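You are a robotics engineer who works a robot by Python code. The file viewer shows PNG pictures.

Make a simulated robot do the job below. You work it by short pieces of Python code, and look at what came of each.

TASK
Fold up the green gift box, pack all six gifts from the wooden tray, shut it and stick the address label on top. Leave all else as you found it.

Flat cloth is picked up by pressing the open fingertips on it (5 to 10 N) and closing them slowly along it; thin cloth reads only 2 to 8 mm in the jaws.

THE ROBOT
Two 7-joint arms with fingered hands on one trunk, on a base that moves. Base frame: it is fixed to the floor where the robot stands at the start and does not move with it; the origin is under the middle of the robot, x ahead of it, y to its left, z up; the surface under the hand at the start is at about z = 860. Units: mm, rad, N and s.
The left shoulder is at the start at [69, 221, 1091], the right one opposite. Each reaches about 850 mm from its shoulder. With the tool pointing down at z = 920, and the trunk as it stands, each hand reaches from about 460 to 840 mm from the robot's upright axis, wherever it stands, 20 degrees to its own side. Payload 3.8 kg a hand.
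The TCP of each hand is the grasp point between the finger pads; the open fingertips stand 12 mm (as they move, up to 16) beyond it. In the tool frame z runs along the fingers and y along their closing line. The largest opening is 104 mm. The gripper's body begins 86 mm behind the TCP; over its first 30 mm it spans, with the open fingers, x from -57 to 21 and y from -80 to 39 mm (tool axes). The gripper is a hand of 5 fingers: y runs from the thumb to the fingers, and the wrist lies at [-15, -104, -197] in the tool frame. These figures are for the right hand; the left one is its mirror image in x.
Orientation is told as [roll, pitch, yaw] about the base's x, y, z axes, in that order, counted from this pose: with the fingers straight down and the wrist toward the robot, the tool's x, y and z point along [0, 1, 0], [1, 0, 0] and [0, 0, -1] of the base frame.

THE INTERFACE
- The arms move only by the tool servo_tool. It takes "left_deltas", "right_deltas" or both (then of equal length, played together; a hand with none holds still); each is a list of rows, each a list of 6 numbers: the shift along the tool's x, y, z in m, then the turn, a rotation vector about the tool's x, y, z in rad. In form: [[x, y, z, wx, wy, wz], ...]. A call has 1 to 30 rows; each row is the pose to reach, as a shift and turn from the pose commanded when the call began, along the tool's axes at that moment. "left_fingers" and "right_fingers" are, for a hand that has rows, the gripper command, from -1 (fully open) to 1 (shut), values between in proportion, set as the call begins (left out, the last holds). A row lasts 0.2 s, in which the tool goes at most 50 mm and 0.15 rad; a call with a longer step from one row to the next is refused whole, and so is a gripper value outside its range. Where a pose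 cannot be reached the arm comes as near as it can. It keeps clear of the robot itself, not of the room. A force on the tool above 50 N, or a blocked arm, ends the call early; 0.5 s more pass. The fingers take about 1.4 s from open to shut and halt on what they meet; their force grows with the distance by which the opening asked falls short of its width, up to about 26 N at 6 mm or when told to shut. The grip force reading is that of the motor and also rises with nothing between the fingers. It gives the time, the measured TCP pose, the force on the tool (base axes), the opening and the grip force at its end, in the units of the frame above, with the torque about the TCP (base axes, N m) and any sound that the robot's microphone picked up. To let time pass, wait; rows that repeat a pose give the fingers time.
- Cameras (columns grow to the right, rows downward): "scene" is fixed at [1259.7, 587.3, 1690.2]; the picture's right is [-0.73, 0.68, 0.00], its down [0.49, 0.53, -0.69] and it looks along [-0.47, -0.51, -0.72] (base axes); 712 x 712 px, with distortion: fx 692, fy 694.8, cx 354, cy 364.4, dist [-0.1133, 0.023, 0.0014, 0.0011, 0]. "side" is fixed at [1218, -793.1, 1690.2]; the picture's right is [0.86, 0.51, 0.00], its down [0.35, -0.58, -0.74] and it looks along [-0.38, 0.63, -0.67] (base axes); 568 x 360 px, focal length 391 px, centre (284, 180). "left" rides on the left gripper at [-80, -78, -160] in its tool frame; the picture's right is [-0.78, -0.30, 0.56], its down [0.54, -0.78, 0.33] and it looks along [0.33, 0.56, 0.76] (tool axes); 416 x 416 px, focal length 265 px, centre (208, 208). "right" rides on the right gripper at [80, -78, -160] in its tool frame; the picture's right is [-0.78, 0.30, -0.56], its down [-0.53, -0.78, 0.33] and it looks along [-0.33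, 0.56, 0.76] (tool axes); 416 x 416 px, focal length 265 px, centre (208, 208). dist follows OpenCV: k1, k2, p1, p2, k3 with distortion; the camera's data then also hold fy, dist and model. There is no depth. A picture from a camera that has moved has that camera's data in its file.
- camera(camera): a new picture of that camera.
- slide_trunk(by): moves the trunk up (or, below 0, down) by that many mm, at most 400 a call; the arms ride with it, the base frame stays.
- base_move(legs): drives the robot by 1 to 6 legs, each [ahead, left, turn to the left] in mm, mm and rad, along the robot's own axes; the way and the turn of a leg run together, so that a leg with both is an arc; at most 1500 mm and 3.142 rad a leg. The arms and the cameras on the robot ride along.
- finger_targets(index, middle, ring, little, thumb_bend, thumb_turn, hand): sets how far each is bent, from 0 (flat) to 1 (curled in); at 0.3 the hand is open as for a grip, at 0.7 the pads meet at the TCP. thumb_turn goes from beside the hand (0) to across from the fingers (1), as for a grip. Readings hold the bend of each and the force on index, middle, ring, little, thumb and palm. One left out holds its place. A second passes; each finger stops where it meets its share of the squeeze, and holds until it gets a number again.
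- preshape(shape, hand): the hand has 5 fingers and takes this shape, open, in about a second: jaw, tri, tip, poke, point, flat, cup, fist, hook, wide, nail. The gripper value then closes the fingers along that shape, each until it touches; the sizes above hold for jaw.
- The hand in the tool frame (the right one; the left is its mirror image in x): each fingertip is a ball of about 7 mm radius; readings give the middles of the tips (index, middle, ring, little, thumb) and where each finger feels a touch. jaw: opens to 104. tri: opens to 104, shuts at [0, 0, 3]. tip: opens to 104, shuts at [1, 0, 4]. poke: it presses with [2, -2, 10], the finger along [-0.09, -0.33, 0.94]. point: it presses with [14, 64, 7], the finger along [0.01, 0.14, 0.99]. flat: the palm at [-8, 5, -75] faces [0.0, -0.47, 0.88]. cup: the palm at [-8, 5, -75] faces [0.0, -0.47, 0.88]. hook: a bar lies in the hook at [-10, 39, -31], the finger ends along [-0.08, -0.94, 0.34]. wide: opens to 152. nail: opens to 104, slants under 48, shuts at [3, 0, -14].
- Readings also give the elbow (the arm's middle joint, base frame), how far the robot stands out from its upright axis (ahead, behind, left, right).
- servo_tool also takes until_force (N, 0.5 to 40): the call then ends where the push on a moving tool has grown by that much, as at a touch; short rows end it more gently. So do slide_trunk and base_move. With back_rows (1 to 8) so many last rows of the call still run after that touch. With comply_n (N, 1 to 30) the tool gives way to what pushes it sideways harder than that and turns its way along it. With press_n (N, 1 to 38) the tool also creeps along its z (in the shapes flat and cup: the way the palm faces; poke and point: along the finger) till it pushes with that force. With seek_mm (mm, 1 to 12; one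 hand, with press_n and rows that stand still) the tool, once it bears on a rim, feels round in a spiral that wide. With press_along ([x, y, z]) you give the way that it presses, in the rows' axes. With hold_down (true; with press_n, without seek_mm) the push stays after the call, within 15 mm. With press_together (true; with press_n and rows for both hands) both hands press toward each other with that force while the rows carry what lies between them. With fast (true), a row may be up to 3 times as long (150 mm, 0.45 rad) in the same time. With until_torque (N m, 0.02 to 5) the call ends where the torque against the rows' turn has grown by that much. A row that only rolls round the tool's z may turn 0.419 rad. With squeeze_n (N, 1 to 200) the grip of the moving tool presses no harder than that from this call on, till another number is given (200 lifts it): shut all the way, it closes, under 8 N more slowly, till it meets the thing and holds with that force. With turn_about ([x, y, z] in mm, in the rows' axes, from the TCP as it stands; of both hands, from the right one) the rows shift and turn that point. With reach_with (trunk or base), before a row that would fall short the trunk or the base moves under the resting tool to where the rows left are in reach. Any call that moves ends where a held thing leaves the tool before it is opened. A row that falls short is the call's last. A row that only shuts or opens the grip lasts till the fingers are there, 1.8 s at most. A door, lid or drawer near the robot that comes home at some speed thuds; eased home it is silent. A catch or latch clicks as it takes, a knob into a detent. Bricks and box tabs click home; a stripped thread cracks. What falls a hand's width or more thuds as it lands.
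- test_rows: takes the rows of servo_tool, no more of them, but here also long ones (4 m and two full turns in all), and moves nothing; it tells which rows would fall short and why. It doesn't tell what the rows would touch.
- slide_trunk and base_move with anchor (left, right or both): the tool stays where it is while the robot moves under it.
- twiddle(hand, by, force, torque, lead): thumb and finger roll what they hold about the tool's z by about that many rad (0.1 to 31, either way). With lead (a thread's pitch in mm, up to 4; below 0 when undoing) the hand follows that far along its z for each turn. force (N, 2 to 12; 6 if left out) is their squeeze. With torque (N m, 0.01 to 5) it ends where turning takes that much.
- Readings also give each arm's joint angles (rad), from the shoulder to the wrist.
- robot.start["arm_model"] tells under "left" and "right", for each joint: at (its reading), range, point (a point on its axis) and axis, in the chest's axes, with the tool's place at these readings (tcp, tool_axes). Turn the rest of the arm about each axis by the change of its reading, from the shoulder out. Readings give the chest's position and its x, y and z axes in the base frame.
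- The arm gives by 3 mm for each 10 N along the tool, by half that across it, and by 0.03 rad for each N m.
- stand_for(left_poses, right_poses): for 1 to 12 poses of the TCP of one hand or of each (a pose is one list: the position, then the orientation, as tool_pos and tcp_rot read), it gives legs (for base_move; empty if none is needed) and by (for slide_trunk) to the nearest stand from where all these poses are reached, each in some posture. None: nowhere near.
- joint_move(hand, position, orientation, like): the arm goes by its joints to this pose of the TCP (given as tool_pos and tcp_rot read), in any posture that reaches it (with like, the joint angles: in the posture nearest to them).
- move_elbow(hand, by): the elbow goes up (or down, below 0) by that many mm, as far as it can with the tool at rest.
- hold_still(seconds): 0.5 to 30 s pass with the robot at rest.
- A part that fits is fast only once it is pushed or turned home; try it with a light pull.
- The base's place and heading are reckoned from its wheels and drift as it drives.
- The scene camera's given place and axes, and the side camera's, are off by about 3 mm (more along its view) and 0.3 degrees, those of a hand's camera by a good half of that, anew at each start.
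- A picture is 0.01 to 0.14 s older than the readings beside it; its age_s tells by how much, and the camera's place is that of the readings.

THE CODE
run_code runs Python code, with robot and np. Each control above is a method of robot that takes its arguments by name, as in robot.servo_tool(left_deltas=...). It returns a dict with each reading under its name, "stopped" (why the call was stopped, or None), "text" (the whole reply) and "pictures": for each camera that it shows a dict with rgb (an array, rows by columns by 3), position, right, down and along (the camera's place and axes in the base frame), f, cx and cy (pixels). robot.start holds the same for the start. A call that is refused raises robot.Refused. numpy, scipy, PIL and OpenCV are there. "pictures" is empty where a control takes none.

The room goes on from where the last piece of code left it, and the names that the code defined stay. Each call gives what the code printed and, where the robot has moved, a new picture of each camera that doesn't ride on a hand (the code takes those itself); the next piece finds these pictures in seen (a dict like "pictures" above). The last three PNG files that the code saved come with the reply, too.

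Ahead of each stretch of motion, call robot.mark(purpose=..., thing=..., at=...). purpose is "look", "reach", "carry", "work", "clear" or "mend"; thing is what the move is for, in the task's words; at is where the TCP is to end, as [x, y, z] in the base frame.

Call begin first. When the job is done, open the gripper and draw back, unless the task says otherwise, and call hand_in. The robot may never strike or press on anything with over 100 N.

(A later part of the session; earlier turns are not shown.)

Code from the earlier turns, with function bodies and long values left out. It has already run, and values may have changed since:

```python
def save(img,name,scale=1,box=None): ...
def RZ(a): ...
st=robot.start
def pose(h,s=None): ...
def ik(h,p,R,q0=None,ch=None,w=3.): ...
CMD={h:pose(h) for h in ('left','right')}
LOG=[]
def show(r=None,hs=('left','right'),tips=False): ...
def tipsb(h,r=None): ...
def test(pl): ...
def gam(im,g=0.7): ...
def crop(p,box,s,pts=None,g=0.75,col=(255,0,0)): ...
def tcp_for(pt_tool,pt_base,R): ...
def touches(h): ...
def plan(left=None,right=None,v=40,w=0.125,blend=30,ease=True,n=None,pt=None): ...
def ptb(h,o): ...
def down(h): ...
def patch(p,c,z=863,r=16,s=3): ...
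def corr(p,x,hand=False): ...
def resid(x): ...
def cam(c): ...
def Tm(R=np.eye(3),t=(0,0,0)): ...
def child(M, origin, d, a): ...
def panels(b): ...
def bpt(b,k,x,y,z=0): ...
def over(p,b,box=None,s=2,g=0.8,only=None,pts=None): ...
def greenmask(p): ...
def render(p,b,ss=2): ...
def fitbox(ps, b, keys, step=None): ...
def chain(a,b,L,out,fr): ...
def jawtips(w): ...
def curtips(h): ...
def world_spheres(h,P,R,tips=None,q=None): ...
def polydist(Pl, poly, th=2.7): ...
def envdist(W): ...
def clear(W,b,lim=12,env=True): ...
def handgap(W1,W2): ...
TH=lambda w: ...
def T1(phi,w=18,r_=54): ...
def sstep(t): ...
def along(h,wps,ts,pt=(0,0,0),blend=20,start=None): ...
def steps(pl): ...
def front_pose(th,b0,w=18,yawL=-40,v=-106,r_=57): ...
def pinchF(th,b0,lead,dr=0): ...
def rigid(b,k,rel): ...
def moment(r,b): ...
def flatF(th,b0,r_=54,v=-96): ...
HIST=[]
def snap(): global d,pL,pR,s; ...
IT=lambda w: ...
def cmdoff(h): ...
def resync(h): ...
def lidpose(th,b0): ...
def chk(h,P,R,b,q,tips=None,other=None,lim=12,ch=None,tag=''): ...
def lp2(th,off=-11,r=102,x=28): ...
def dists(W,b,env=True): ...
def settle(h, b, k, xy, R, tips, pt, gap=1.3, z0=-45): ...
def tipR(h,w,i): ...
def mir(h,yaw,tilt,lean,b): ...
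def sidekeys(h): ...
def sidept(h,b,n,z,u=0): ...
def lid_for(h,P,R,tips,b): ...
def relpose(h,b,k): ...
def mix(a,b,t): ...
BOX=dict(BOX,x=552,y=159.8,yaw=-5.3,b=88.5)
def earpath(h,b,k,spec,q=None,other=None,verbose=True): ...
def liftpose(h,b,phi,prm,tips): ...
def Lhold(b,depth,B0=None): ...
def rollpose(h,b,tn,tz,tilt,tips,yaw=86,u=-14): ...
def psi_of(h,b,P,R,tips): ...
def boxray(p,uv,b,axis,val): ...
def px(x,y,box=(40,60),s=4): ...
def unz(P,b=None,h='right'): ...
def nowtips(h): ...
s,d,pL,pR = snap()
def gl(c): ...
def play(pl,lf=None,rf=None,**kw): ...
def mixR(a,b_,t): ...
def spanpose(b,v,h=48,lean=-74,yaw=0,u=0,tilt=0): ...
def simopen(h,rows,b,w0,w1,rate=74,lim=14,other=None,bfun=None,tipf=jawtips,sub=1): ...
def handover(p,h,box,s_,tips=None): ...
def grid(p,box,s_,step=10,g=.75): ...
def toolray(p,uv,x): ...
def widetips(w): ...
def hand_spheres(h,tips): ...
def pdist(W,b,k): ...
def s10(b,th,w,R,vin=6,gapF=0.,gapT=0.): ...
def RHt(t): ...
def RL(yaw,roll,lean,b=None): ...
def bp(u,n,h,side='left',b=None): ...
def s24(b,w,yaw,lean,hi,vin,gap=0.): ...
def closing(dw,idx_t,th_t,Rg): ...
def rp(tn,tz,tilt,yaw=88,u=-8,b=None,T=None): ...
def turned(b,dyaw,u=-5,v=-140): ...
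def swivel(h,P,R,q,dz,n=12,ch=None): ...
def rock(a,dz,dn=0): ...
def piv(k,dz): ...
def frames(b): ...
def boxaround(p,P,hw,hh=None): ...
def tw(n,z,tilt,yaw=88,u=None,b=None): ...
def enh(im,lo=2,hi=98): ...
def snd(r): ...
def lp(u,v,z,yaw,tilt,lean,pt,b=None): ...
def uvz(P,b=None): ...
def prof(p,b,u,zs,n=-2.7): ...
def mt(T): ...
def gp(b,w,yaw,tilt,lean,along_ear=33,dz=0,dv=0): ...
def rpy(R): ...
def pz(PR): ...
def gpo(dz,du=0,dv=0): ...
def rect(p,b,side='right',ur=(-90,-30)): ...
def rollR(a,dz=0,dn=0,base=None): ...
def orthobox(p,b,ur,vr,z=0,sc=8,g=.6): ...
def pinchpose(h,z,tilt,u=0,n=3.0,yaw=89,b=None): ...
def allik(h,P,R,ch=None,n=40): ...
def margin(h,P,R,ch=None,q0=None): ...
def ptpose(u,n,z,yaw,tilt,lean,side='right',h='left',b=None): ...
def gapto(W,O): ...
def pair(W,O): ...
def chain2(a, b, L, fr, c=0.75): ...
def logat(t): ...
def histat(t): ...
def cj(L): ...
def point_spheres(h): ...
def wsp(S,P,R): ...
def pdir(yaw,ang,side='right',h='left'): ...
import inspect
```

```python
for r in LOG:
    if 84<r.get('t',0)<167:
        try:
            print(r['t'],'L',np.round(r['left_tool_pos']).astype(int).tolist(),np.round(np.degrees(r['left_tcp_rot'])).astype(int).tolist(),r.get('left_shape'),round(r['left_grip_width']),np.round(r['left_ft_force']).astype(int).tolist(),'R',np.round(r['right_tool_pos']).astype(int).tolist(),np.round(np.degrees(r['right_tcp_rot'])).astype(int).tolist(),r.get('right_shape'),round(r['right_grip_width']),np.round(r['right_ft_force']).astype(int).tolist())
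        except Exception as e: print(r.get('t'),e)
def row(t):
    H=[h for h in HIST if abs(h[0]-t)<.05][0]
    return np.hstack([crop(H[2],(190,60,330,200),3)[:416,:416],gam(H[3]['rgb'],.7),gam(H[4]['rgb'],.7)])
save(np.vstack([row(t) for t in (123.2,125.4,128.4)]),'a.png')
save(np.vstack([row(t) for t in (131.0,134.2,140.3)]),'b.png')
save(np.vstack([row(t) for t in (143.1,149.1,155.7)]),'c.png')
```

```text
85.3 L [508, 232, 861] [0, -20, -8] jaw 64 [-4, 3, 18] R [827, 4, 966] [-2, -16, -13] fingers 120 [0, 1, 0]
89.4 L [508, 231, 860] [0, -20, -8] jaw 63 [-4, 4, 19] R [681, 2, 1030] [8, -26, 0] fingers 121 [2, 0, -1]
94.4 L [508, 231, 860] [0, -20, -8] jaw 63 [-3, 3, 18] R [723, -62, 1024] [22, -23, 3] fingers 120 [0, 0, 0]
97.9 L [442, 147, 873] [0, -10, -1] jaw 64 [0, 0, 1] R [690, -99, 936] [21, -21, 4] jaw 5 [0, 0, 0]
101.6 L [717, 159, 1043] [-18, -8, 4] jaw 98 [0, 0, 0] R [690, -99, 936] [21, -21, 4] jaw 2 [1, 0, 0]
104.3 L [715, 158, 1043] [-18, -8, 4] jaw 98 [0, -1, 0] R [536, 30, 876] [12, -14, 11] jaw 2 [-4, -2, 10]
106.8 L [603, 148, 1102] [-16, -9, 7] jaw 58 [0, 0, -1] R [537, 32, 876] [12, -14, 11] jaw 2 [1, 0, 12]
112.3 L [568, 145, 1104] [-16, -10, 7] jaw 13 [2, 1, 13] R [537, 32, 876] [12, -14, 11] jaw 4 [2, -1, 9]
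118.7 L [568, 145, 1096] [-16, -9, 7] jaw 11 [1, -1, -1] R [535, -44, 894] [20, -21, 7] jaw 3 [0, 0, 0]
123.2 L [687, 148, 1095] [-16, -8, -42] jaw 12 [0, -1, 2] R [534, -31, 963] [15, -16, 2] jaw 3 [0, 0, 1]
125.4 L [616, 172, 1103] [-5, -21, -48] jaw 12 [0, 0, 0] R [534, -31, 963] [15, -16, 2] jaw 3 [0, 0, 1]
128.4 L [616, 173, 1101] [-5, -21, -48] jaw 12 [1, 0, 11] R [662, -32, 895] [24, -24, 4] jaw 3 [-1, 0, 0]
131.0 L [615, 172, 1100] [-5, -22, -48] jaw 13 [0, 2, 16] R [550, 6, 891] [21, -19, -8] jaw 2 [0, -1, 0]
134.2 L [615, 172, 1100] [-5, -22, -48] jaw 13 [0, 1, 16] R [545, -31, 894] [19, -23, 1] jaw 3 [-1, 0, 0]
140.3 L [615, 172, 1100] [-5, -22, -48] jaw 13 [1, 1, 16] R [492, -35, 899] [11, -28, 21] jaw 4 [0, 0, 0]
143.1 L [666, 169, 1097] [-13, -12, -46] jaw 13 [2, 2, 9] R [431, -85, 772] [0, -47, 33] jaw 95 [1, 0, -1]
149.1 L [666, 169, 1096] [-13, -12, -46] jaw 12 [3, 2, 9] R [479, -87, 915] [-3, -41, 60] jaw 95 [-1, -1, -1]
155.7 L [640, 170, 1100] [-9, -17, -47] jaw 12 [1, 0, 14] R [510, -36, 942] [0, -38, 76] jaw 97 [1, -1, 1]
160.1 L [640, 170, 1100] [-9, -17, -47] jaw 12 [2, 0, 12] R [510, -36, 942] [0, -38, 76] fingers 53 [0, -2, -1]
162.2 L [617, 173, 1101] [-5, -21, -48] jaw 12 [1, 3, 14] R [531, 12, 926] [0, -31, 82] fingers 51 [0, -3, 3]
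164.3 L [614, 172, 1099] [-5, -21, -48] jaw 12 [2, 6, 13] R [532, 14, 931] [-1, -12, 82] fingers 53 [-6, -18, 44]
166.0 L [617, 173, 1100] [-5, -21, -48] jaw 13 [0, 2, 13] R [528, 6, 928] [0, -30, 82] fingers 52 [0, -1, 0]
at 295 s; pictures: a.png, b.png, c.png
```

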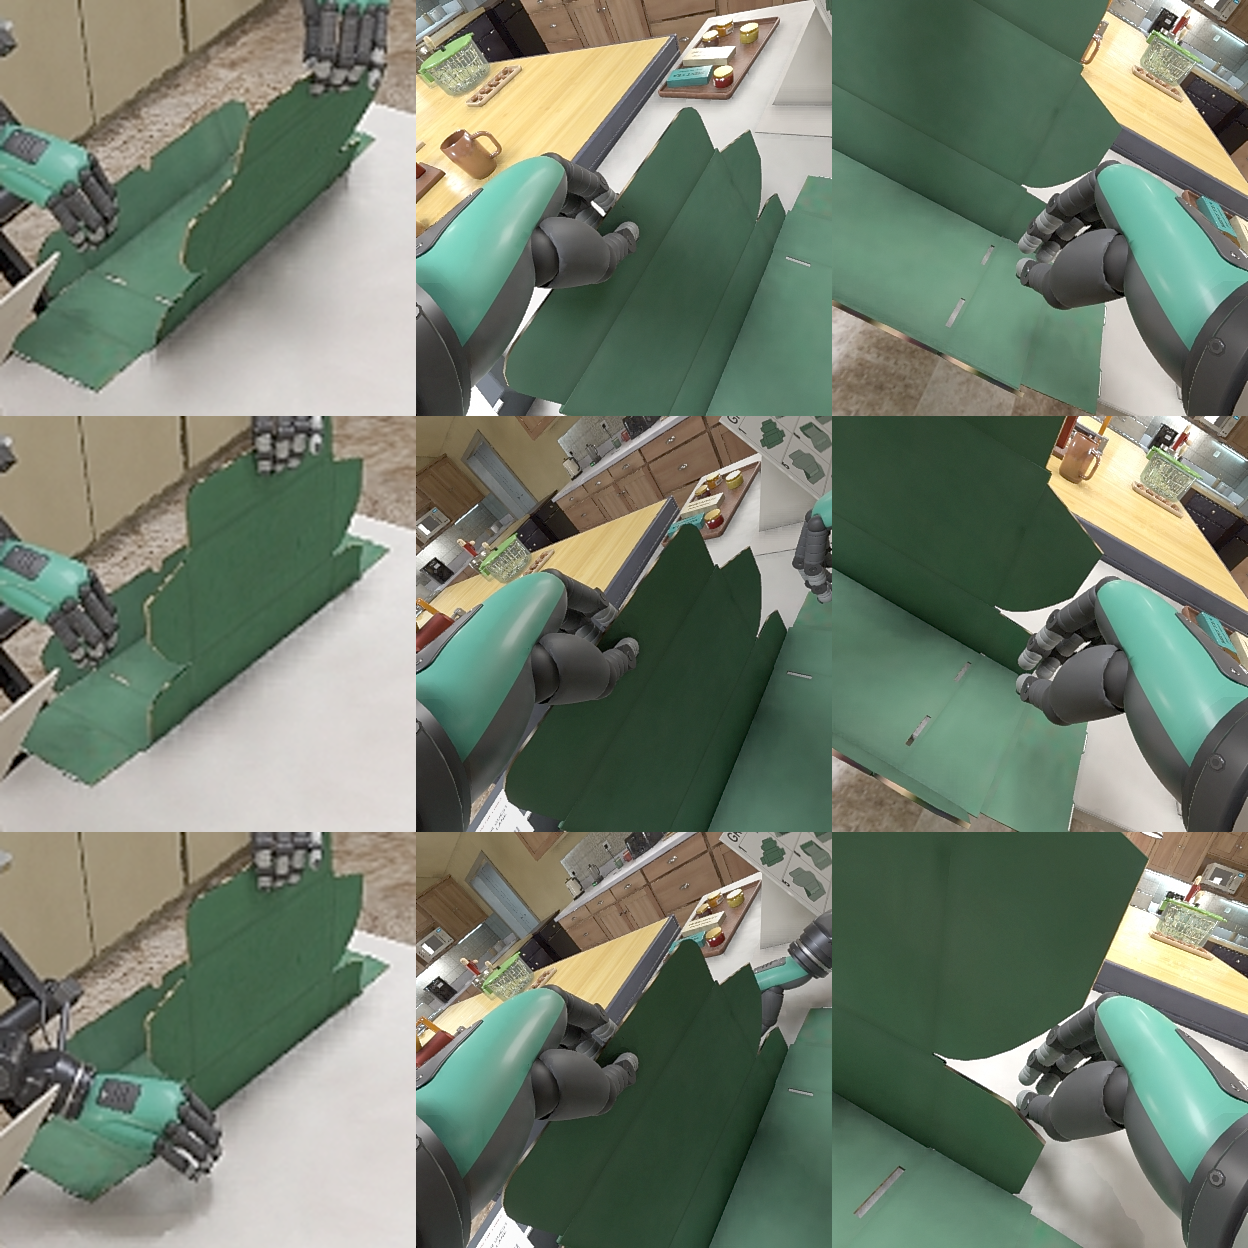

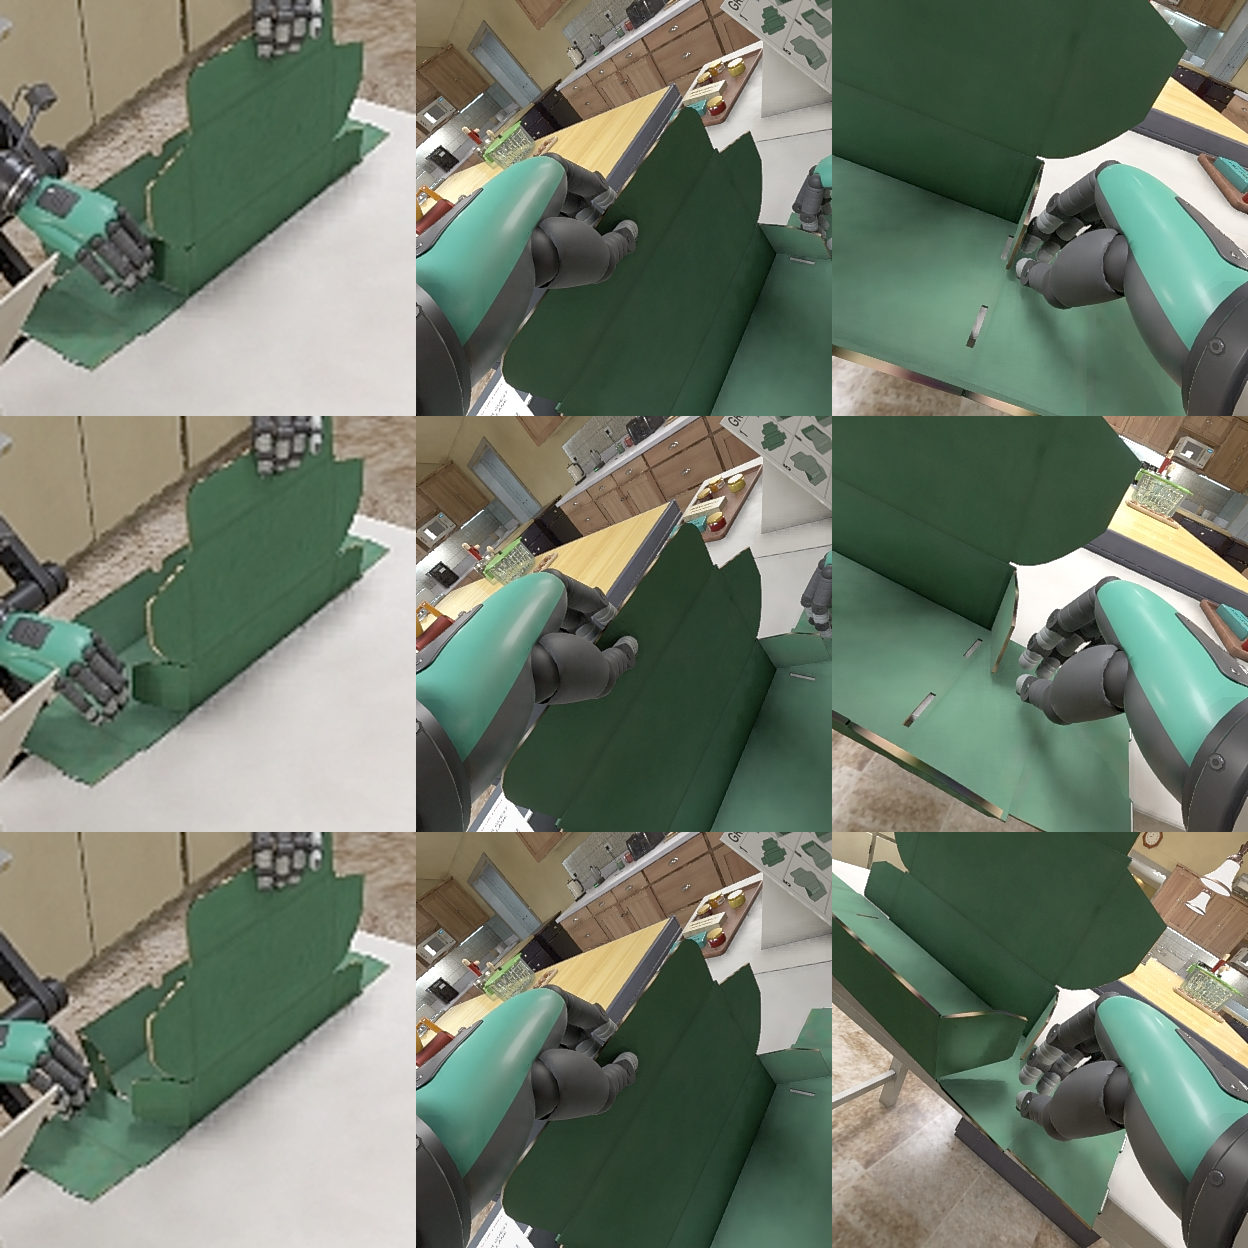

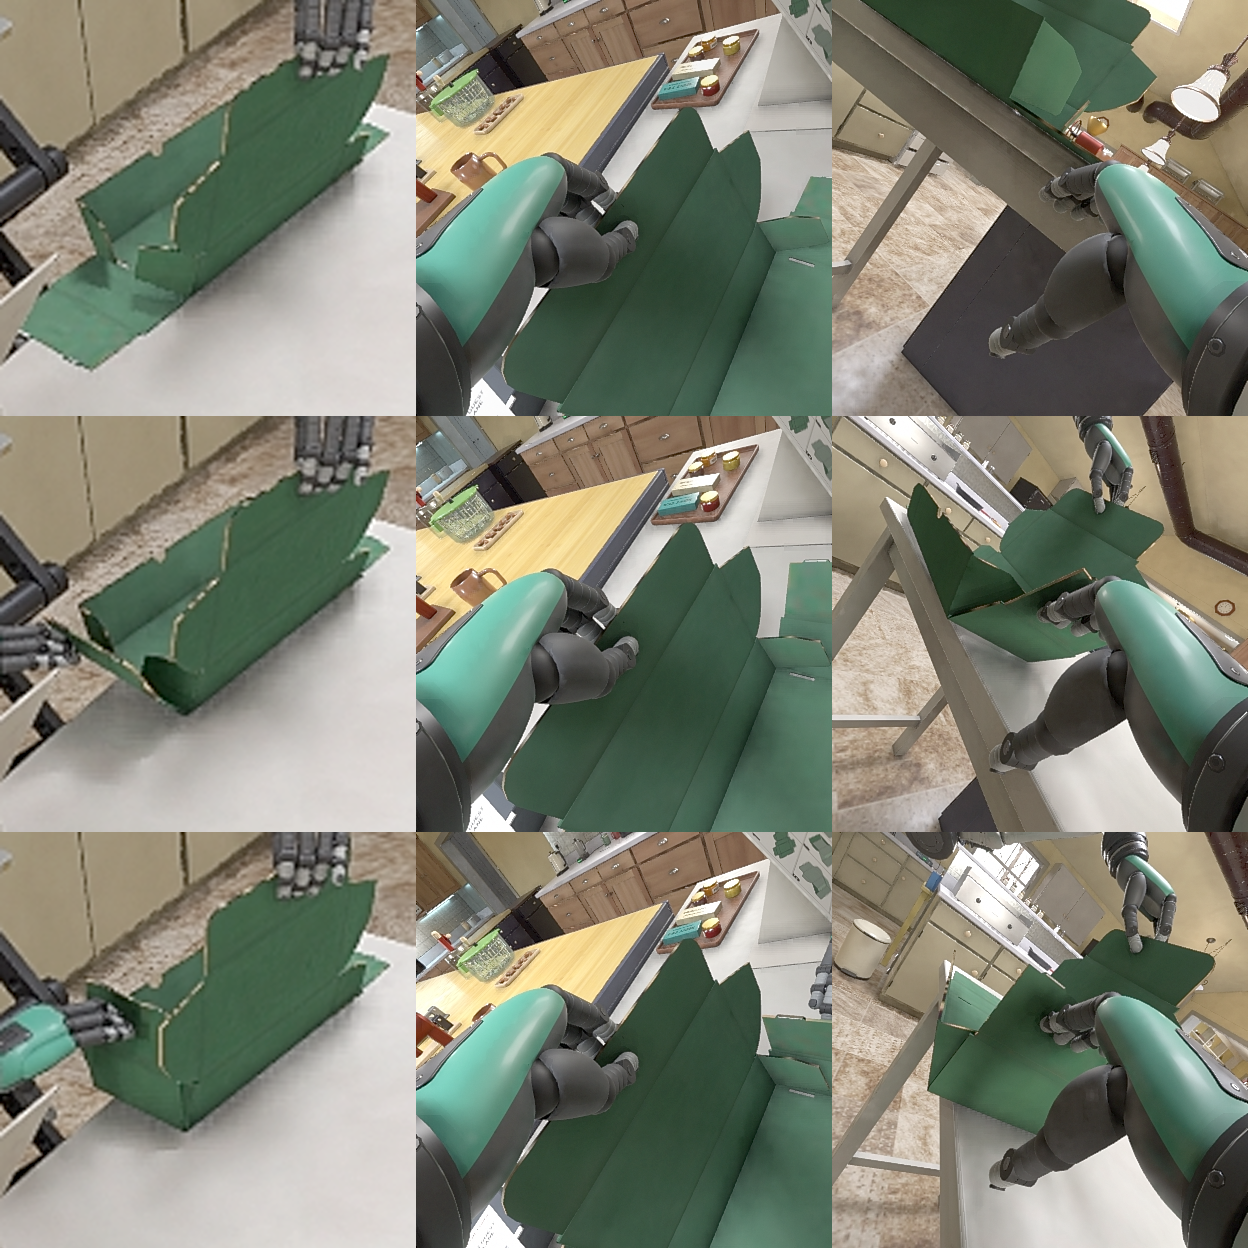

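```python
for r in LOG:
    if r.get('t',0)<=86:
        try:
            print(r['t'],'L',np.round(r['left_tool_pos']).astype(int).tolist(),np.round(np.degrees(r['left_tcp_rot'])).astype(int).tolist(),r.get('left_shape'),round(r['left_grip_width']),np.round(r['left_ft_force'],1).tolist(),r['left_finger forces'][:5],'R',np.round(r['right_tool_pos']).astype(int).tolist(),np.round(np.degrees(r['right_tcp_rot'])).astype(int).tolist(),r.get('right_shape'),round(r['right_grip_width']),np.round(r['right_ft_force'],1).tolist(),r['right_finger forces'][:5])
            for h in('left','right'):
                t=r.get(h+'_touch')
                if t and any(isinstance(x,list) for x in t): print('      ',h,[ (i,(np.array(x)-np.array(r[h+'_fingertips'][i])).round(1).tolist()) for i,x in enumerate(t[:5]) if isinstance(x,list)])
        except Exception as e: print(r.get('t'),e)
```

```text
] [0, -18, 12] jaw 41 [-0.5, -0.3, 1.0] [0.0, 0.0, 0.0, 0.1, 0.1]
12.3 L [458, 562, 1176] [0, 0, 0] jaw 104 [0.5, -0.2, -0.1] [0.0, 0.0, 0.0, 0.0, 0.0] R [589, 30, 1040] [0, -18, 12] fingers 76 [-0.2, -0.3, -0.2] [0.0, 0.1, 0.0, 0.1, 0.0]
15.4 L [404, 264, 867] [0, -35, -35] jaw 56 [-0.6, 1.4, -0.3] [0.1, 0.0, 0.0, 0.0, 0.0] R [758, 18, 874] [-2, -7, 5] fingers 126 [1.2, -0.5, -0.1] [0.0, 0.1, 0.0, 0.1, 0.1]
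19.1 L [404, 265, 867] [0, -35, -35] jaw 56 [0.1, 0.2, 0.2] [0.0, 0.0, 0.0, 0.1, 0.0] R [632, 87, 872] [-1, -8, 5] fingers 125 [2.8, -2.9, 7.5] [8.0, 0.0, 0.0, 0.1, 0.0]
       right [(0, [4.9, 0.5, 8.5])]
20.8 L [403, 266, 867] [0, -35, -35] jaw 56 [-0.6, -0.1, 0.2] [0.0, 0.1, 0.0, 0.1, 0.0] R [697, 19, 869] [0, -15, 6] fingers 123 [-1.9, 1.3, 8.4] [3.8, 4.3, 0.1, 0.0, 0.0]
       right [(0, [4.1, 0.8, 7.0]), (1, [2.2, -1.6, 7.8])]
22.2 L [405, 266, 867] [0, -35, -35] jaw 56 [-0.4, -0.1, -0.5] [0.0, 0.1, 0.0, 0.0, 0.1] R [698, 15, 862] [0, -15, 6] fingers 143 [-0.5, 0.9, -0.3] [0.0, 0.0, 0.1, 0.1, 0.0]
23.9 L [404, 266, 868] [0, -35, -35] jaw 56 [0.0, -1.3, -0.1] [0.0, 0.0, 0.0, 0.0, 0.0] R [712, 14, 839] [0, -24, 5] fingers 146 [-1.4, -0.4, 6.2] [0.1, 5.7, 0.0, 0.0, 0.0]
       right [(1, [0.0, -1.8, 4.2])]
27.0 L [405, 266, 868] [0, -35, -35] jaw 56 [-0.2, 0.5, 0.1] [0.0, 0.0, 0.0, 0.0, 0.1] R [586, 78, 839] [-7, -23, 8] fingers 146 [1.5, 0.0, 6.6] [1.5, 5.0, 0.1, 0.0, 0.1]
       right [(0, [1.6, -2.6, 5.0]), (1, [0.7, -0.8, 6.9])]
29.3 L [478, 260, 862] [0, -66, -20] jaw 30 [0.3, 0.1, -1.0] [0.1, 0.1, 0.1, 0.0, 0.1] R [596, 87, 915] [-2, 29, 7] fingers 146 [0.4, -0.2, 0.6] [0.0, 0.0, 0.0, 0.0, 0.1]
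31.2 L [477, 260, 862] [1, -67, -21] jaw 2 [2.5, 0.3, 2.6] [3.4, 4.3, 2.9, 0.1, 8.3] R [596, 87, 911] [-2, 29, 7] fingers 146 [-0.4, -0.2, 0.1] [0.1, 0.0, 0.0, 0.1, 0.0]
       left [(0, [0.5, -4.0, 2.7]), (1, [0.6, -4.7, 3.8]), (2, [-0.8, -5.3, 2.2]), (4, [-0.1, 2.1, -9.9])]
33.1 L [427, 253, 864] [0, -66, -14] jaw 2 [1.2, -0.7, 2.7] [4.1, 3.5, 2.6, 0.1, 8.0] R [596, 87, 911] [-2, 29, 7] fingers 146 [0.7, 0.8, -0.7] [0.0, 0.1, 0.0, 0.0, 0.1]
       left [(0, [-0.6, -4.8, 1.9]), (1, [0.5, -5.5, 1.9]), (2, [-0.7, -4.2, 2.5]), (4, [-0.7, 1.9, -8.9])]
34.6 L [427, 253, 864] [0, -66, -14] jaw 2 [4.1, -0.5, 1.9] [3.7, 3.3, 2.4, 0.0, 7.2] R [594, 87, 905] [-2, 28, 7] fingers 146 [-2.0, -0.7, 11.0] [0.0, 10.9, 0.1, 0.0, 0.1]
       left [(0, [-0.7, -4.5, 2.4]), (1, [0.7, -5.8, 2.7]), (2, [-0.2, -4.0, 2.4]), (4, [-0.3, 2.0, -9.4])]
       right [(1, [5.7, 3.9, 7.6])]
38.0 L [458, 252, 958] [-13, -24, -16] jaw 18 [-2.7, 1.3, -0.2] [0.0, 0.0, 0.1, 0.0, 2.4] R [595, 89, 908] [-2, 27, 7] fingers 146 [2.6, 1.2, 12.7] [0.0, 12.7, 0.1, 0.0, 0.0]
       left [(4, [-0.1, -1.3, -18.0])]
       right [(1, [3.0, 5.3, 7.5])]
40.5 L [549, 252, 1033] [-13, 13, -9] jaw 18 [-1.9, -0.1, -0.2] [0.0, 0.0, 0.0, 0.1, 1.6] R [594, 89, 906] [-3, 27, 7] fingers 146 [2.9, 0.7, 12.4] [0.0, 12.0, 0.1, 0.0, 0.0]
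       left [(4, [0.5, -0.7, -19.2])]
       right [(1, [4.4, 6.1, 6.4])]
42.5 L [492, 258, 988] [-13, -11, -12] jaw 18 [-0.5, 0.1, 0.1] [0.0, 0.0, 0.0, 0.0, 0.6] R [594, 87, 904] [-3, 28, 7] fingers 146 [3.7, -0.7, 7.4] [0.0, 8.1, 0.0, 0.0, 0.0]
       left [(4, [-0.4, -0.5, -18.4])]
       right [(1, [3.6, 5.0, 7.1])]
43.8 L [491, 259, 989] [-13, -11, -12] jaw 18 [-1.5, -0.5, -0.5] [0.1, 0.0, 0.0, 0.1, 0.8] R [594, 88, 905] [-3, 27, 7] fingers 160 [2.9, -0.8, 10.5] [0.1, 10.9, 0.0, 0.0, 0.0]
       left [(4, [-0.7, 0.7, -16.3])]
       right [(1, [4.6, 4.5, 6.3])]
48.3 L [427, 250, 866] [-2, -60, -14] jaw 5 [-1.7, 1.8, 5.4] [3.1, 6.1, 3.9, 0.0, 7.6] R [482, 101, 911] [4, 23, 40] fingers 160 [-0.5, 1.1, -0.5] [0.1, 0.1, 0.1, 0.1, 0.0]
       left [(0, [0.3, -5.4, 3.4]), (1, [4.3, -1.5, 6.7]), (2, [3.3, -3.2, 6.8]), (4, [-0.1, -1.3, -17.0])]
49.8 L [426, 250, 866] [-1, -60, -14] jaw 5 [1.0, 0.9, 5.3] [3.4, 5.8, 2.6, 0.0, 6.8] R [484, 104, 899] [4, 21, 40] fingers 160 [-3.4, 0.0, 13.9] [0.0, 14.3, 0.0, 0.1, 0.0]
       left [(0, [0.4, -5.0, 2.8]), (1, [2.9, -3.4, 6.5]), (2, [3.2, -2.8, 5.7]), (4, [-0.7, -0.5, -16.1])]
       right [(1, [-5.0, 3.2, 6.3])]
52.7 L [451, 244, 913] [-1, -21, -39] jaw 21 [-3.7, 1.9, -3.7] [0.1, 0.0, 0.0, 0.0, 4.9] R [487, 102, 898] [4, 21, 39] fingers 161 [3.0, -1.3, 14.5] [0.0, 13.8, 0.1, 0.0, 0.0]
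       left [(4, [2.8, 1.7, -4.6])]
       right [(1, [-4.3, 4.7, 6.5])]
55.4 L [525, 244, 909] [-1, 6, -40] jaw 20 [-5.7, 1.9, 2.3] [0.1, 0.0, 0.1, 0.0, 4.9] R [486, 103, 899] [4, 21, 40] fingers 161 [2.2, 1.3, 13.4] [0.2, 12.9, 0.0, 0.0, 0.0]
       left [(4, [3.3, 4.9, -3.6])]
       right [(1, [-3.7, 5.3, 6.7])]
57.3 L [516, 254, 910] [0, -2, -12] jaw 11 [-1.9, 1.5, -1.6] [0.0, 0.1, 0.1, 0.1, 2.7] R [487, 102, 898] [4, 21, 40] fingers 160 [2.8, 0.1, 13.0] [0.0, 12.9, 0.0, 0.1, 0.0]
       left [(4, [-0.1, 5.6, -6.1])]
       right [(1, [-4.1, 3.5, 6.3])]
59.0 L [516, 253, 910] [0, -2, -12] jaw 1 [-2.3, 1.5, -0.8] [10.1, 7.0, 3.3, 0.0, 22.8] R [488, 103, 901] [4, 21, 40] fingers 160 [1.7, 0.1, 15.6] [0.0, 14.9, 0.0, 0.0, 0.0]
       left [(0, [0.4, -4.6, 1.2]), (1, [-0.1, -3.5, 1.5]), (2, [-0.2, -5.0, 1.1]), (4, [-0.2, 4.0, -1.7])]
       right [(1, [-3.5, 4.6, 5.9])]
61.7 L [485, 243, 910] [0, 16, 0] jaw 2 [2.0, -0.7, 9.3] [13.1, 12.0, 4.3, 0.0, 26.6] R [508, 50, 904] [2, 7, 28] fingers 160 [0.9, 0.1, -0.3] [0.0, 0.1, 0.0, 0.1, 0.0]
       left [(0, [0.2, -4.5, 2.6]), (1, [-3.7, -3.4, 4.9]), (2, [0.8, -4.1, 1.1]), (4, [-0.4, 1.3, -6.5])]
64.3 L [517, 246, 894] [-2, 61, -1] jaw 1 [-0.1, -0.1, 1.6] [12.5, 6.0, 2.9, 0.1, 22.7] R [508, 51, 904] [2, 7, 28] fingers 160 [-0.6, 1.1, 0.4] [0.1, 0.0, 0.0, 0.0, 0.0]
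       left [(0, [0.8, -4.1, 0.4]), (1, [-0.1, -4.1, 1.4]), (2, [0.7, -5.0, 0.2]), (4, [0.7, 2.9, -3.3])]
67.1 L [488, 246, 914] [0, 4, 0] jaw 1 [-0.3, 0.8, 0.1] [14.8, 4.3, 2.0, 0.0, 21.1] R [488, 94, 889] [2, 0, 24] fingers 160 [0.3, -0.2, -0.1] [0.1, 0.1, 0.1, 0.0, 0.0]
       left [(0, [0.0, -3.9, 1.2]), (1, [-1.0, -4.5, 2.4]), (2, [-0.8, -4.5, 1.1]), (4, [1.3, 3.8, -1.0])]
68.9 L [484, 250, 912] [0, 2, -7] jaw 1 [0.0, -0.2, 1.4] [15.6, 4.4, 0.8, 0.1, 20.9] R [517, 109, 896] [3, 12, 39] fingers 160 [-0.4, -0.1, 0.2] [0.0, 0.0, 0.0, 0.0, 0.0]
       left [(0, [-0.3, -3.7, 0.9]), (1, [-1.0, -3.8, 1.5]), (2, [-1.4, -6.2, 1.6]), (4, [0.4, 3.8, -1.3])]
70.2 L [483, 248, 912] [0, 2, -7] jaw 1 [2.0, 0.6, -4.0] [16.2, 4.9, 1.4, 0.0, 21.1] R [517, 110, 885] [3, 10, 39] fingers 160 [-4.8, -2.3, 15.0] [0.0, 15.4, 0.1, 0.1, 0.1]
       left [(0, [-0.9, -3.6, 0.4]), (1, [-1.0, -4.2, 2.7]), (2, [-2.0, -6.7, 1.3]), (4, [0.0, 3.5, -2.6])]
       right [(1, [-3.6, 2.7, 5.6])]
71.5 L [484, 244, 913] [0, 0, -8] jaw 44 [0.3, -0.1, 0.3] [0.1, 0.1, 0.0, 0.0, 0.0] R [520, 110, 883] [3, 10, 39] fingers 160 [1.6, 2.1, 10.3] [0.0, 10.6, 0.0, 0.1, 0.0]
       right [(1, [-3.6, 5.9, 5.9])]
74.6 L [548, 234, 914] [0, -15, -38] jaw 49 [-12.6, 3.9, 21.6] [0.1, 0.0, 0.1, 0.0, 24.2] R [517, 111, 882] [3, 10, 39] fingers 160 [3.2, 1.3, 8.3] [0.0, 8.8, 0.1, 0.0, 0.1]
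       left [(4, [3.6, -3.2, 8.6])]
       right [(1, [-3.5, 5.7, 6.2])]
77.3 L [474, 230, 948] [0, -2, -36] jaw 46 [-0.6, 0.0, -0.9] [0.0, 0.0, 0.0, 0.0, 0.1] R [520, 110, 883] [3, 10, 39] fingers 161 [2.3, 0.0, 11.7] [0.1, 11.5, 0.0, 0.0, 0.1]
       right [(1, [-3.1, 4.3, 6.4])]
80.4 L [509, 232, 870] [0, -18, -8] jaw 62 [0.1, -0.4, -0.6] [0.0, 0.1, 0.0, 0.0, 0.1] R [785, 4, 965] [-2, -15, -14] fingers 161 [0.1, 0.7, -0.4] [0.1, 0.1, 0.0, 0.1, 0.0]
81.6 L [509, 232, 870] [0, -18, -8] jaw 62 [-0.7, -0.7, -0.2] [0.0, 0.1, 0.0, 0.0, 0.0] R [785, 4, 965] [-2, -15, -13] fingers 139 [0.2, 0.8, 0.6] [0.1, 0.0, 0.1, 0.0, 0.0]
83.8 L [508, 232, 870] [0, -18, -8] jaw 62 [0.4, 0.4, 0.6] [0.1, 0.1, 0.0, 0.1, 0.1] R [829, 4, 964] [-2, -15, -13] fingers 120 [-0.7, -0.3, 0.3] [0.1, 0.0, 0.1, 0.0, 0.0]
85.3 L [508, 232, 861] [0, -20, -8] jaw 64 [-4.4, 3.2, 17.9] [0.2, 17.3, 0.1, 0.0, 0.0] R [827, 4, 966] [-2, -16, -13] fingers 120 [-0.4, 0.6, -0.2] [0.0, 0.0, 0.1, 0.1, 0.1]
       left [(1, [-1.5, 0.0, 8.8])]
None 't'
None 't'
at 295 s; pictures: none, as the robot has not moved
```

```python
BOX['bl']=75
print(resync('left'),resync('right'))
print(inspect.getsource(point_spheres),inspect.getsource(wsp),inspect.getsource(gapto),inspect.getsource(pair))
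PR_,RR_=pose('right');print(PR_,CMD['right'][0]);print(unz(tipsb('right')))
def boxmove(b,piv,newpiv,dyaw):
    c=np.array([b['x'],b['y'],0])-np.r_[piv[:2],0];c=RZ(dyaw)@c+np.r_[newpiv[:2],0]
    return dict(b,x=round(c[0],1),y=round(c[1],1),yaw=b['yaw']+dyaw)
newp=np.array([572,40,PR_[2]+1]);B1=boxmove(BOX,PR_,newp,12);print(B1)
prmL=dict(yaw=[38,42,56,72,82],tilt=[47,45,42,40,38],lean=[0,0,-2,-2,0],u=[-53,-47,-30,-12,-4],rho=[22,24,34,34,32])
q=np.array(st['left_joint angles']);T104=jawtips(104)
for phi in(0,10,20,35,45,55,70,90):
    bb,P,R,nm,c_=liftpose('left',dict(B1,fl=95,bl=95),phi,prmL,T104);q=chk('left',P,R,bb,q,T104,tag=f'{phi} {nm}{c_}',lim=25)
print(ik('right',newp,RZ(12)@RR_))
```

```text
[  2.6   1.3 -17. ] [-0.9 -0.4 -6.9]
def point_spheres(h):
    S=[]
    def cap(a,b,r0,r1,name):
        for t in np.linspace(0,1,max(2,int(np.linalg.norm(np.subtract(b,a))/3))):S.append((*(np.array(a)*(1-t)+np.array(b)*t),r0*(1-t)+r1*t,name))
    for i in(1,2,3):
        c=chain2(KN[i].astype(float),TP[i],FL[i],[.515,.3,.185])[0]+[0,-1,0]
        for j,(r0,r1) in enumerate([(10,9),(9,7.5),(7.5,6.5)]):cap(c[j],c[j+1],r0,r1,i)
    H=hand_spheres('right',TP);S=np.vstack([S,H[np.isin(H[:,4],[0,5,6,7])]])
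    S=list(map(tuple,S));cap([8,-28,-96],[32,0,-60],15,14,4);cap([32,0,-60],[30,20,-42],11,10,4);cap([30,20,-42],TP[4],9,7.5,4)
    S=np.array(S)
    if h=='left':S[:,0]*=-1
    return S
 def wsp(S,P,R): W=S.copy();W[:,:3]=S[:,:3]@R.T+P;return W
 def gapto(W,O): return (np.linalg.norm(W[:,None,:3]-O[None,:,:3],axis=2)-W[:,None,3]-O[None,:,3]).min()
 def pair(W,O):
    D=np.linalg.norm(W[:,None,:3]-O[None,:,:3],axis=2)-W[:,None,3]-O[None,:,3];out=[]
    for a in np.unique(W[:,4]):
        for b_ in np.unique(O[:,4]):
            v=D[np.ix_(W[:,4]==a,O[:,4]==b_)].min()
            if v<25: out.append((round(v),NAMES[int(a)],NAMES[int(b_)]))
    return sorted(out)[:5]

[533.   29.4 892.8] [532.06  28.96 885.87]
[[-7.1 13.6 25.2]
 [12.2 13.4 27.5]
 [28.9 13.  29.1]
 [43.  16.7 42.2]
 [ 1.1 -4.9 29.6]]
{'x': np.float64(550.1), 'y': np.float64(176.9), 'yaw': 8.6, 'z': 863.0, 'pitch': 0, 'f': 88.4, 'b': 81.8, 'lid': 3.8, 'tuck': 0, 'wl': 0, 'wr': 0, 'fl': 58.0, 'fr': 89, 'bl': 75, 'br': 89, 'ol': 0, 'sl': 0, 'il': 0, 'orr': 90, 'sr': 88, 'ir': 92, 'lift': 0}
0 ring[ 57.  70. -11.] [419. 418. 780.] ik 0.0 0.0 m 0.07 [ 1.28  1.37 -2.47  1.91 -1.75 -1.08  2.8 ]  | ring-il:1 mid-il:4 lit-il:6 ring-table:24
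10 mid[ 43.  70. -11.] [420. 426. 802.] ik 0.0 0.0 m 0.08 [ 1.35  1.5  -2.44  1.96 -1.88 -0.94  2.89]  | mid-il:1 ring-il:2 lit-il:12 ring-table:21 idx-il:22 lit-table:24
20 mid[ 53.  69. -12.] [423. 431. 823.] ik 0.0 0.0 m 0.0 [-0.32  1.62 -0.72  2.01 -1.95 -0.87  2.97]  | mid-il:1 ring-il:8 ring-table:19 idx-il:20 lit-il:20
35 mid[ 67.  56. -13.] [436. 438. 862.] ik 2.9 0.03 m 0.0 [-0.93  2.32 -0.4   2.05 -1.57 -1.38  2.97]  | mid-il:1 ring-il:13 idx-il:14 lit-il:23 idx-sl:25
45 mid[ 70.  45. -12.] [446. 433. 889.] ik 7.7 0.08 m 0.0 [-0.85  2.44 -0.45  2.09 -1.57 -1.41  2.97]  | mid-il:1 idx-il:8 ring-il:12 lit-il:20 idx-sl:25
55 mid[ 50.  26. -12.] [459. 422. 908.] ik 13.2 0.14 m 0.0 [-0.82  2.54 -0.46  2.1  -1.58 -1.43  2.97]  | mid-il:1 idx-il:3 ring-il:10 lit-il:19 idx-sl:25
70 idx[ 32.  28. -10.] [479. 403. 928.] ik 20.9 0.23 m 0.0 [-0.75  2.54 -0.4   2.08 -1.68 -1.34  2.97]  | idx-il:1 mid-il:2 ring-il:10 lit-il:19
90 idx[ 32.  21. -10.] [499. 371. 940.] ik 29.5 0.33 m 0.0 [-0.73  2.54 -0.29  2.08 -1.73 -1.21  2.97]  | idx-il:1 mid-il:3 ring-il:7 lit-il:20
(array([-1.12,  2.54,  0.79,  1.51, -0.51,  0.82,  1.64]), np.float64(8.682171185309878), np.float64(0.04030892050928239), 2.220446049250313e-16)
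at 295 s; pictures: scene, side
```

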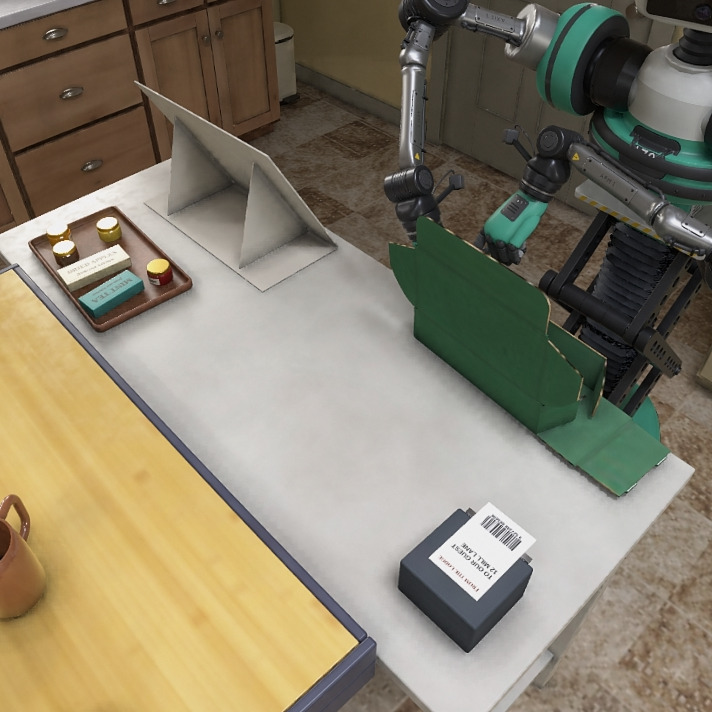

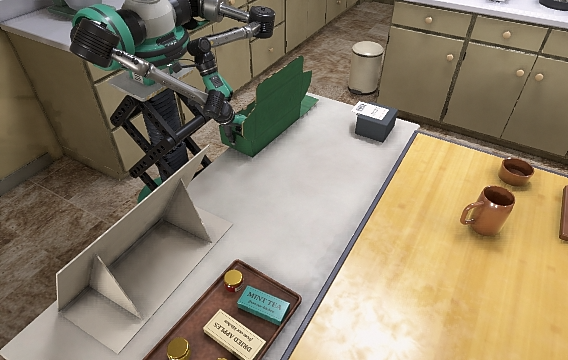

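```python
for r in LOG:
    if r.get('t',0) in (123.2,134.2,140.3,143.1,149.1,155.7,162.2,166.0,221.7,240.8,247.0,269.8,292.7):
        print(r['t'],np.round(r['right_joint angles'],2),r['right_elbow'],r['chest position'],r['robot x, y, heading'],np.round(r['left_joint angles'],2))
bb,P,R,nm,c_=liftpose('left',dict(B1,fl=95,bl=95),0,prmL,T104)
for x in allik('left',P,R)[:12]:print(x)
P,R=pinchpose('left',35,0,b=B1)
print('pinch')
for x in allik('left',P,R)[:12]:print(x)
```

```text
123.2 [ 0.29  1.17 -0.38  2.38  0.59 -0.97  1.04] [156.4, -334.1, 1071.1] [68.9, 151.8, 1192.1] [73.3, 150.9, -0.005] [ 1.32  0.28 -0.7   1.24  1.23 -1.34  0.01]
134.2 [-0.02  0.99 -0.3   2.24  0.29 -0.66  1.01] [113.6, -310.0, 1018.4] [66.5, 151.2, 1192.6] [73.3, 150.9, -0.005] [ 1.05  0.56 -0.63  1.83  1.17 -1.17  0.05]
140.3 [-0.36  1.31 -0.1   2.32  0.24 -0.29  1.02] [98.7, -350.7, 1106.5] [66.4, 151.2, 1192.8] [73.3, 150.9, -0.005] [ 1.05  0.56 -0.63  1.83  1.17 -1.17  0.05]
143.1 [-0.63  0.75 -0.03  1.87 -0.1   0.5   0.6 ] [-11.4, -267.0, 1007.4] [68.4, 152.1, 1194.0] [73.3, 150.9, -0.005] [ 1.24  0.39 -0.68  1.42  1.28 -1.31 -0.04]
149.1 [-0.78  1.46  0.33  1.98  0.01  0.62  1.01] [108.3, -361.1, 1154.9] [68.6, 151.8, 1194.0] [73.3, 150.9, -0.005] [ 1.24  0.39 -0.68  1.42  1.28 -1.31 -0.04]
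155.7 [-0.92  2.    0.4   1.79  0.38  0.85  0.89] [231.8, -329.1, 1238.2] [68.2, 151.8, 1194.0] [73.3, 150.9, -0.005] [ 1.14  0.48 -0.65  1.64  1.23 -1.25  0.01]
162.2 [-1.02  2.26  0.48  1.71  0.44  0.79  0.91] [296.0, -283.8, 1258.1] [65.9, 152.0, 1196.9] [73.3, 150.9, -0.005] [ 1.04  0.55 -0.63  1.81  1.17 -1.17  0.04]
166.0 [-1.04  2.19  0.55  1.72  0.31  0.77  0.99] [280.9, -299.4, 1246.8] [66.0, 151.9, 1196.5] [73.3, 150.8, -0.005] [ 1.05  0.55 -0.63  1.82  1.17 -1.18  0.04]
221.7 [-0.89  2.5   0.44  1.71  0.26  0.73  1.15] [323.3, -234.5, 1302.0] [68.4, 152.7, 1192.9] [73.3, 150.8, -0.005] [ 0.83  0.41 -0.33  0.78  1.94 -1.6  -1.17]
240.8 [-1.18  2.31  0.62  1.57  0.49  1.03  0.86] [314.8, -272.6, 1225.2] [68.9, 151.8, 1189.7] [73.3, 150.9, -0.005] [ 0.94  0.75 -0.92  0.96 -0.86  1.44  2.35]
247.0 [-0.9   2.57  0.49  1.73  0.02  0.61  1.42] [336.2, -215.2, 1302.5] [68.6, 151.2, 1191.0] [73.3, 150.9, -0.005] [ 0.99  0.69 -0.95  0.88 -0.89  1.55  2.27]
269.8 [-0.91  2.57  0.58  1.74 -0.45  0.62  1.85] [338.4, -212.5, 1300.9] [67.1, 152.2, 1189.8] [73.3, 150.9, -0.005] [-0.91  2.42  0.61  2.43  0.48 -1.2   2.22]
292.7 [-0.96  2.51  0.61  1.73 -0.43  0.62  1.78] [335.4, -226.3, 1286.7] [66.7, 151.2, 1189.9] [73.3, 150.9, -0.005] [ 1.54  0.24 -1.47  1.95  1.11 -1.67  1.43]
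(0.57, [0.76, 1.43, -1.89, 1.91, 1.3, 0.98, -0.31], [140.0, 659.0, 1128.0])
(0.57, [0.64, 1.44, -1.77, 1.91, 1.28, 0.97, -0.31], [136.0, 659.0, 1126.0])
(0.57, [0.62, 1.44, -1.74, 1.91, 1.28, 0.97, -0.31], [135.0, 659.0, 1126.0])
(0.57, [0.51, 1.44, -1.62, 1.91, 1.27, 0.95, -0.3], [131.0, 659.0, 1124.0])
(0.57, [-0.2, 1.4, -0.86, 1.91, 1.16, 0.86, -0.26], [104.0, 657.0, 1113.0])
(0.57, [-0.26, 1.39, -0.79, 1.91, 1.14, 0.85, -0.25], [100.0, 657.0, 1112.0])
(0.57, [-0.27, 1.39, -0.77, 1.91, 1.14, 0.85, -0.25], [99.0, 657.0, 1111.0])
(0.57, [-0.39, 1.36, -0.64, 1.91, 1.1, 0.82, -0.23], [91.0, 656.0, 1107.0])
(0.49, [-0.64, 0.29, 0.31, 1.91, -0.93, 0.71, 1.22], [-59.0, 467.0, 962.0])
(0.47, [-0.65, 0.35, 0.28, 1.91, 2.3, -0.67, -1.97], [-59.0, 482.0, 969.0])
(0.43, [-0.54, 0.05, 0.45, 1.91, 1.92, -0.92, -1.77], [-46.0, 403.0, 937.0])
(0.4, [-0.72, 0.62, 0.14, 1.91, -0.33, 0.53, 0.8], [-46.0, 548.0, 1005.0])
pinch
(0.69, [1.65, 1.06, -1.8, 1.79, 2.01, -0.86, -0.9], [273.0, 614.0, 1177.0])
(0.69, [1.61, 1.07, -1.76, 1.79, -1.15, 0.88, 2.25], [272.0, 614.0, 1172.0])
(0.69, [1.46, 1.07, -1.57, 1.79, -1.23, 0.94, 2.28], [267.0, 615.0, 1152.0])
(0.69, [1.39, 1.07, -1.49, 1.79, 1.88, -0.97, -0.85], [266.0, 615.0, 1143.0])
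(0.69, [0.94, 0.98, -0.92, 1.79, 1.65, -1.19, -0.8], [253.0, 602.0, 1078.0])
(0.66, [1.23, 1.06, -1.3, 1.79, -1.34, 1.03, 2.31], [261.0, 613.0, 1123.0])
(0.63, [0.83, 0.93, -0.78, 1.79, -1.56, 1.26, 2.34], [250.0, 594.0, 1058.0])
(0.53, [0.64, 0.76, -0.49, 1.79, -1.73, 1.45, 2.33], [243.0, 563.0, 1011.0])
(0.51, [1.83, 1.03, -2.03, 1.79, -1.01, 0.78, 2.18], [279.0, 609.0, 1202.0])
(0.49, [0.61, 0.71, -0.44, 1.79, 1.37, -1.49, -0.82], [242.0, 554.0, 1001.0])
(0.47, [0.61, 0.7, -0.43, 1.79, 1.36, -1.5, -0.82], [242.0, 552.0, 998.0])
(0.44, [0.58, 0.66, -0.38, 1.79, 1.33, -1.54, -0.83], [241.0, 544.0, 990.0])
at 295 s; pictures: none, as the robot has not moved
```

```python
for xy,dy in (((572,40),12),((565,20),11),((565,0),11),((555,20),10),((560,30),10)):
    pl=plan(right=[(np.array([*xy,PR_[2]]),RZ(dy)@RR_)],n=6);print(xy,dy);test(pl)
```

```text
(572, 40) 12
6 rows: right hand would fall short: row 6 (row 6: joint 1, 2 at its end (1 is at the shoulder); short by 4.0 mm and 0.017 rad; another posture of the arm reaches the last pose; with reach_with the robot looks for a place from which the rows are in reach)
right fingertips at the last pose, as now bent (base frame): [[562.0, 51.0, 889.0], [580.0, 55.0, 890.0], [597.0, 56.0, 892.0], [611.0, 62.0, 905.0], [573.0, 34.0, 893.0]]
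(565, 20) 11
6 rows: every row is in reach
right fingertips at the last pose, as now bent (base frame): [[556.0, 31.0, 889.0], [573.0, 35.0, 890.0], [590.0, 36.0, 892.0], [605.0, 41.0, 905.0], [566.0, 14.0, 893.0]]
(565, 0) 11
6 rows: every row is in reach
right fingertips at the last pose, as now bent (base frame): [[556.0, 11.0, 889.0], [573.0, 15.0, 890.0], [591.0, 16.0, 892.0], [605.0, 21.0, 905.0], [566.0, -6.0, 893.0]]
(555, 20) 10
6 rows: every row is in reach
right fingertips at the last pose, as now bent (base frame): [[546.0, 31.0, 889.0], [564.0, 34.0, 890.0], [581.0, 35.0, 892.0], [595.0, 40.0, 905.0], [556.0, 14.0, 893.0]]
(560, 30) 10
6 rows: every row is in reach
right fingertips at the last pose, as now bent (base frame): [[551.0, 41.0, 889.0], [569.0, 44.0, 890.0], [586.0, 45.0, 892.0], [600.0, 50.0, 905.0], [561.0, 24.0, 893.0]]
at 295 s; pictures: scene, side
```

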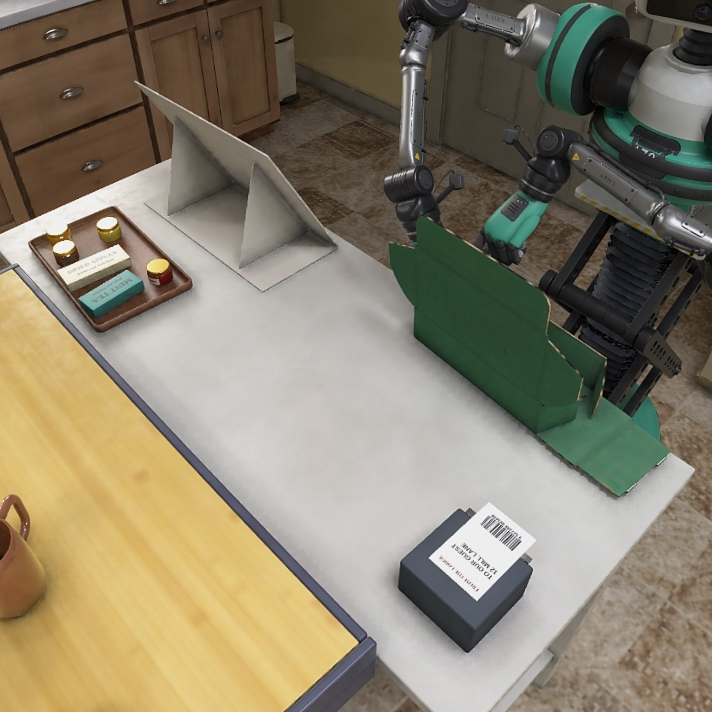

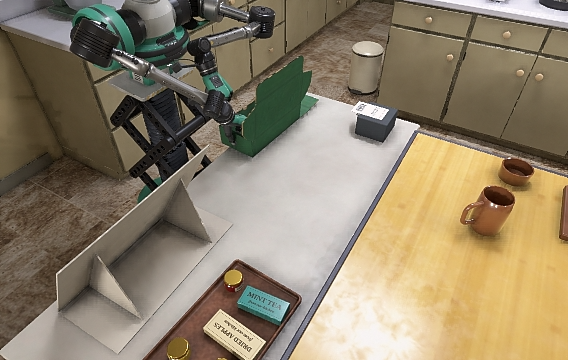

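```python
newp=np.array([568,0,PR_[2]]);B1=boxmove(BOX,PR_,newp,11.5);print(B1['x'],B1['y'],B1['yaw'])
PL_,RL_=pose('left')
LP={phi:liftpose('left',dict(B1,fl=95,bl=95),phi,prmL,T104)[1:3] for phi in(0,10,20,35,45,55,70,90)}
via=(np.array([385,330,930.]),mir('left',30,35,0,B1))
wps=[(PL_+[0,0,35],RL_),(PL_+[-30,70,45],RL_),via,(LP[0][0]+[-45,0,60],LP[0][1]),(LP[0][0]+[-20,0,-15],LP[0][1])]+[LP[k] for k in LP]+[pinchpose('left',60,30,b=B1),pinchpose('left',35,0,b=B1)]
r=test({'left':wps})
def earhold(b,ut=-16,vt=66,yaw=80,tilt=15,lean=0,z=8):
    R=mir('right',yaw,tilt,lean,b);return tcp_for(T104[4],bpt(b,'base',ut,vt,z),R),R
for yw in(60,70,80,90):
    P,R=earhold(B1,yaw=yw);print(yw,P.round());
    for x in allik('right',P,R,n=25)[:3]:print('   ',x)
```

```text
547.2 137.1 8.1
15 rows: left hand would fall short: row 3, 4, 5, 6, 7, 8, 9, 10, 11, 12, 13, 14 (row 3: joint 4 at its end (1 is at the shoulder); short by 153.0 mm and 0.611 rad; another posture of the arm reaches the last pose; with reach_with the robot looks for a place from which the rows are in reach)
left fingertips at the last pose, as now bent (base frame): [[518.0, 215.0, 900.0], [534.0, 284.0, 959.0], [549.0, 289.0, 963.0], [561.0, 291.0, 967.0], [511.0, 243.0, 928.0]]
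60 [543. 253. 889.]
    (0.79, [1.0, 0.45, -1.17, 1.7, 1.1, -0.8, -0.14], [326.0, -171.0, 1027.0])
    (0.78, [0.92, 0.41, -1.08, 1.7, 1.06, -0.86, -0.19], [317.0, -163.0, 1010.0])
    (0.76, [1.52, 0.49, -1.78, 1.7, 1.3, -0.41, 0.12], [370.0, -182.0, 1142.0])
70 [534. 256. 889.]
    (0.78, [0.98, 0.41, -1.11, 1.63, 1.3, -0.87, -0.45], [326.0, -162.0, 1021.0])
    (0.65, [0.77, 0.28, -0.84, 1.63, 1.13, -1.07, -0.54], [297.0, -128.0, 976.0])
    (0.58, [0.7, 0.21, -0.75, 1.63, 1.06, -1.15, -0.58], [286.0, -112.0, 962.0])
80 [524. 257. 889.]
    (0.77, [1.06, 0.4, -1.18, 1.56, 1.54, -0.9, -0.69], [338.0, -159.0, 1037.0])
    (0.73, [0.96, 0.36, -1.05, 1.56, 1.44, -1.0, -0.7], [327.0, -148.0, 1015.0])
    (0.72, [0.95, 0.35, -1.03, 1.56, 1.43, -1.01, -0.7], [325.0, -147.0, 1012.0])
90 [514. 257. 889.]
    (0.78, [1.28, 0.41, -1.44, 1.47, -1.22, 0.85, 2.18], [363.0, -160.0, 1085.0])
    (0.78, [1.24, 0.41, -1.39, 1.47, -1.27, 0.88, 2.19], [359.0, -159.0, 1076.0])
    (0.78, [1.22, 0.4, -1.37, 1.47, 1.85, -0.9, -0.94], [358.0, -158.0, 1072.0])
at 295 s; pictures: scene, side
```

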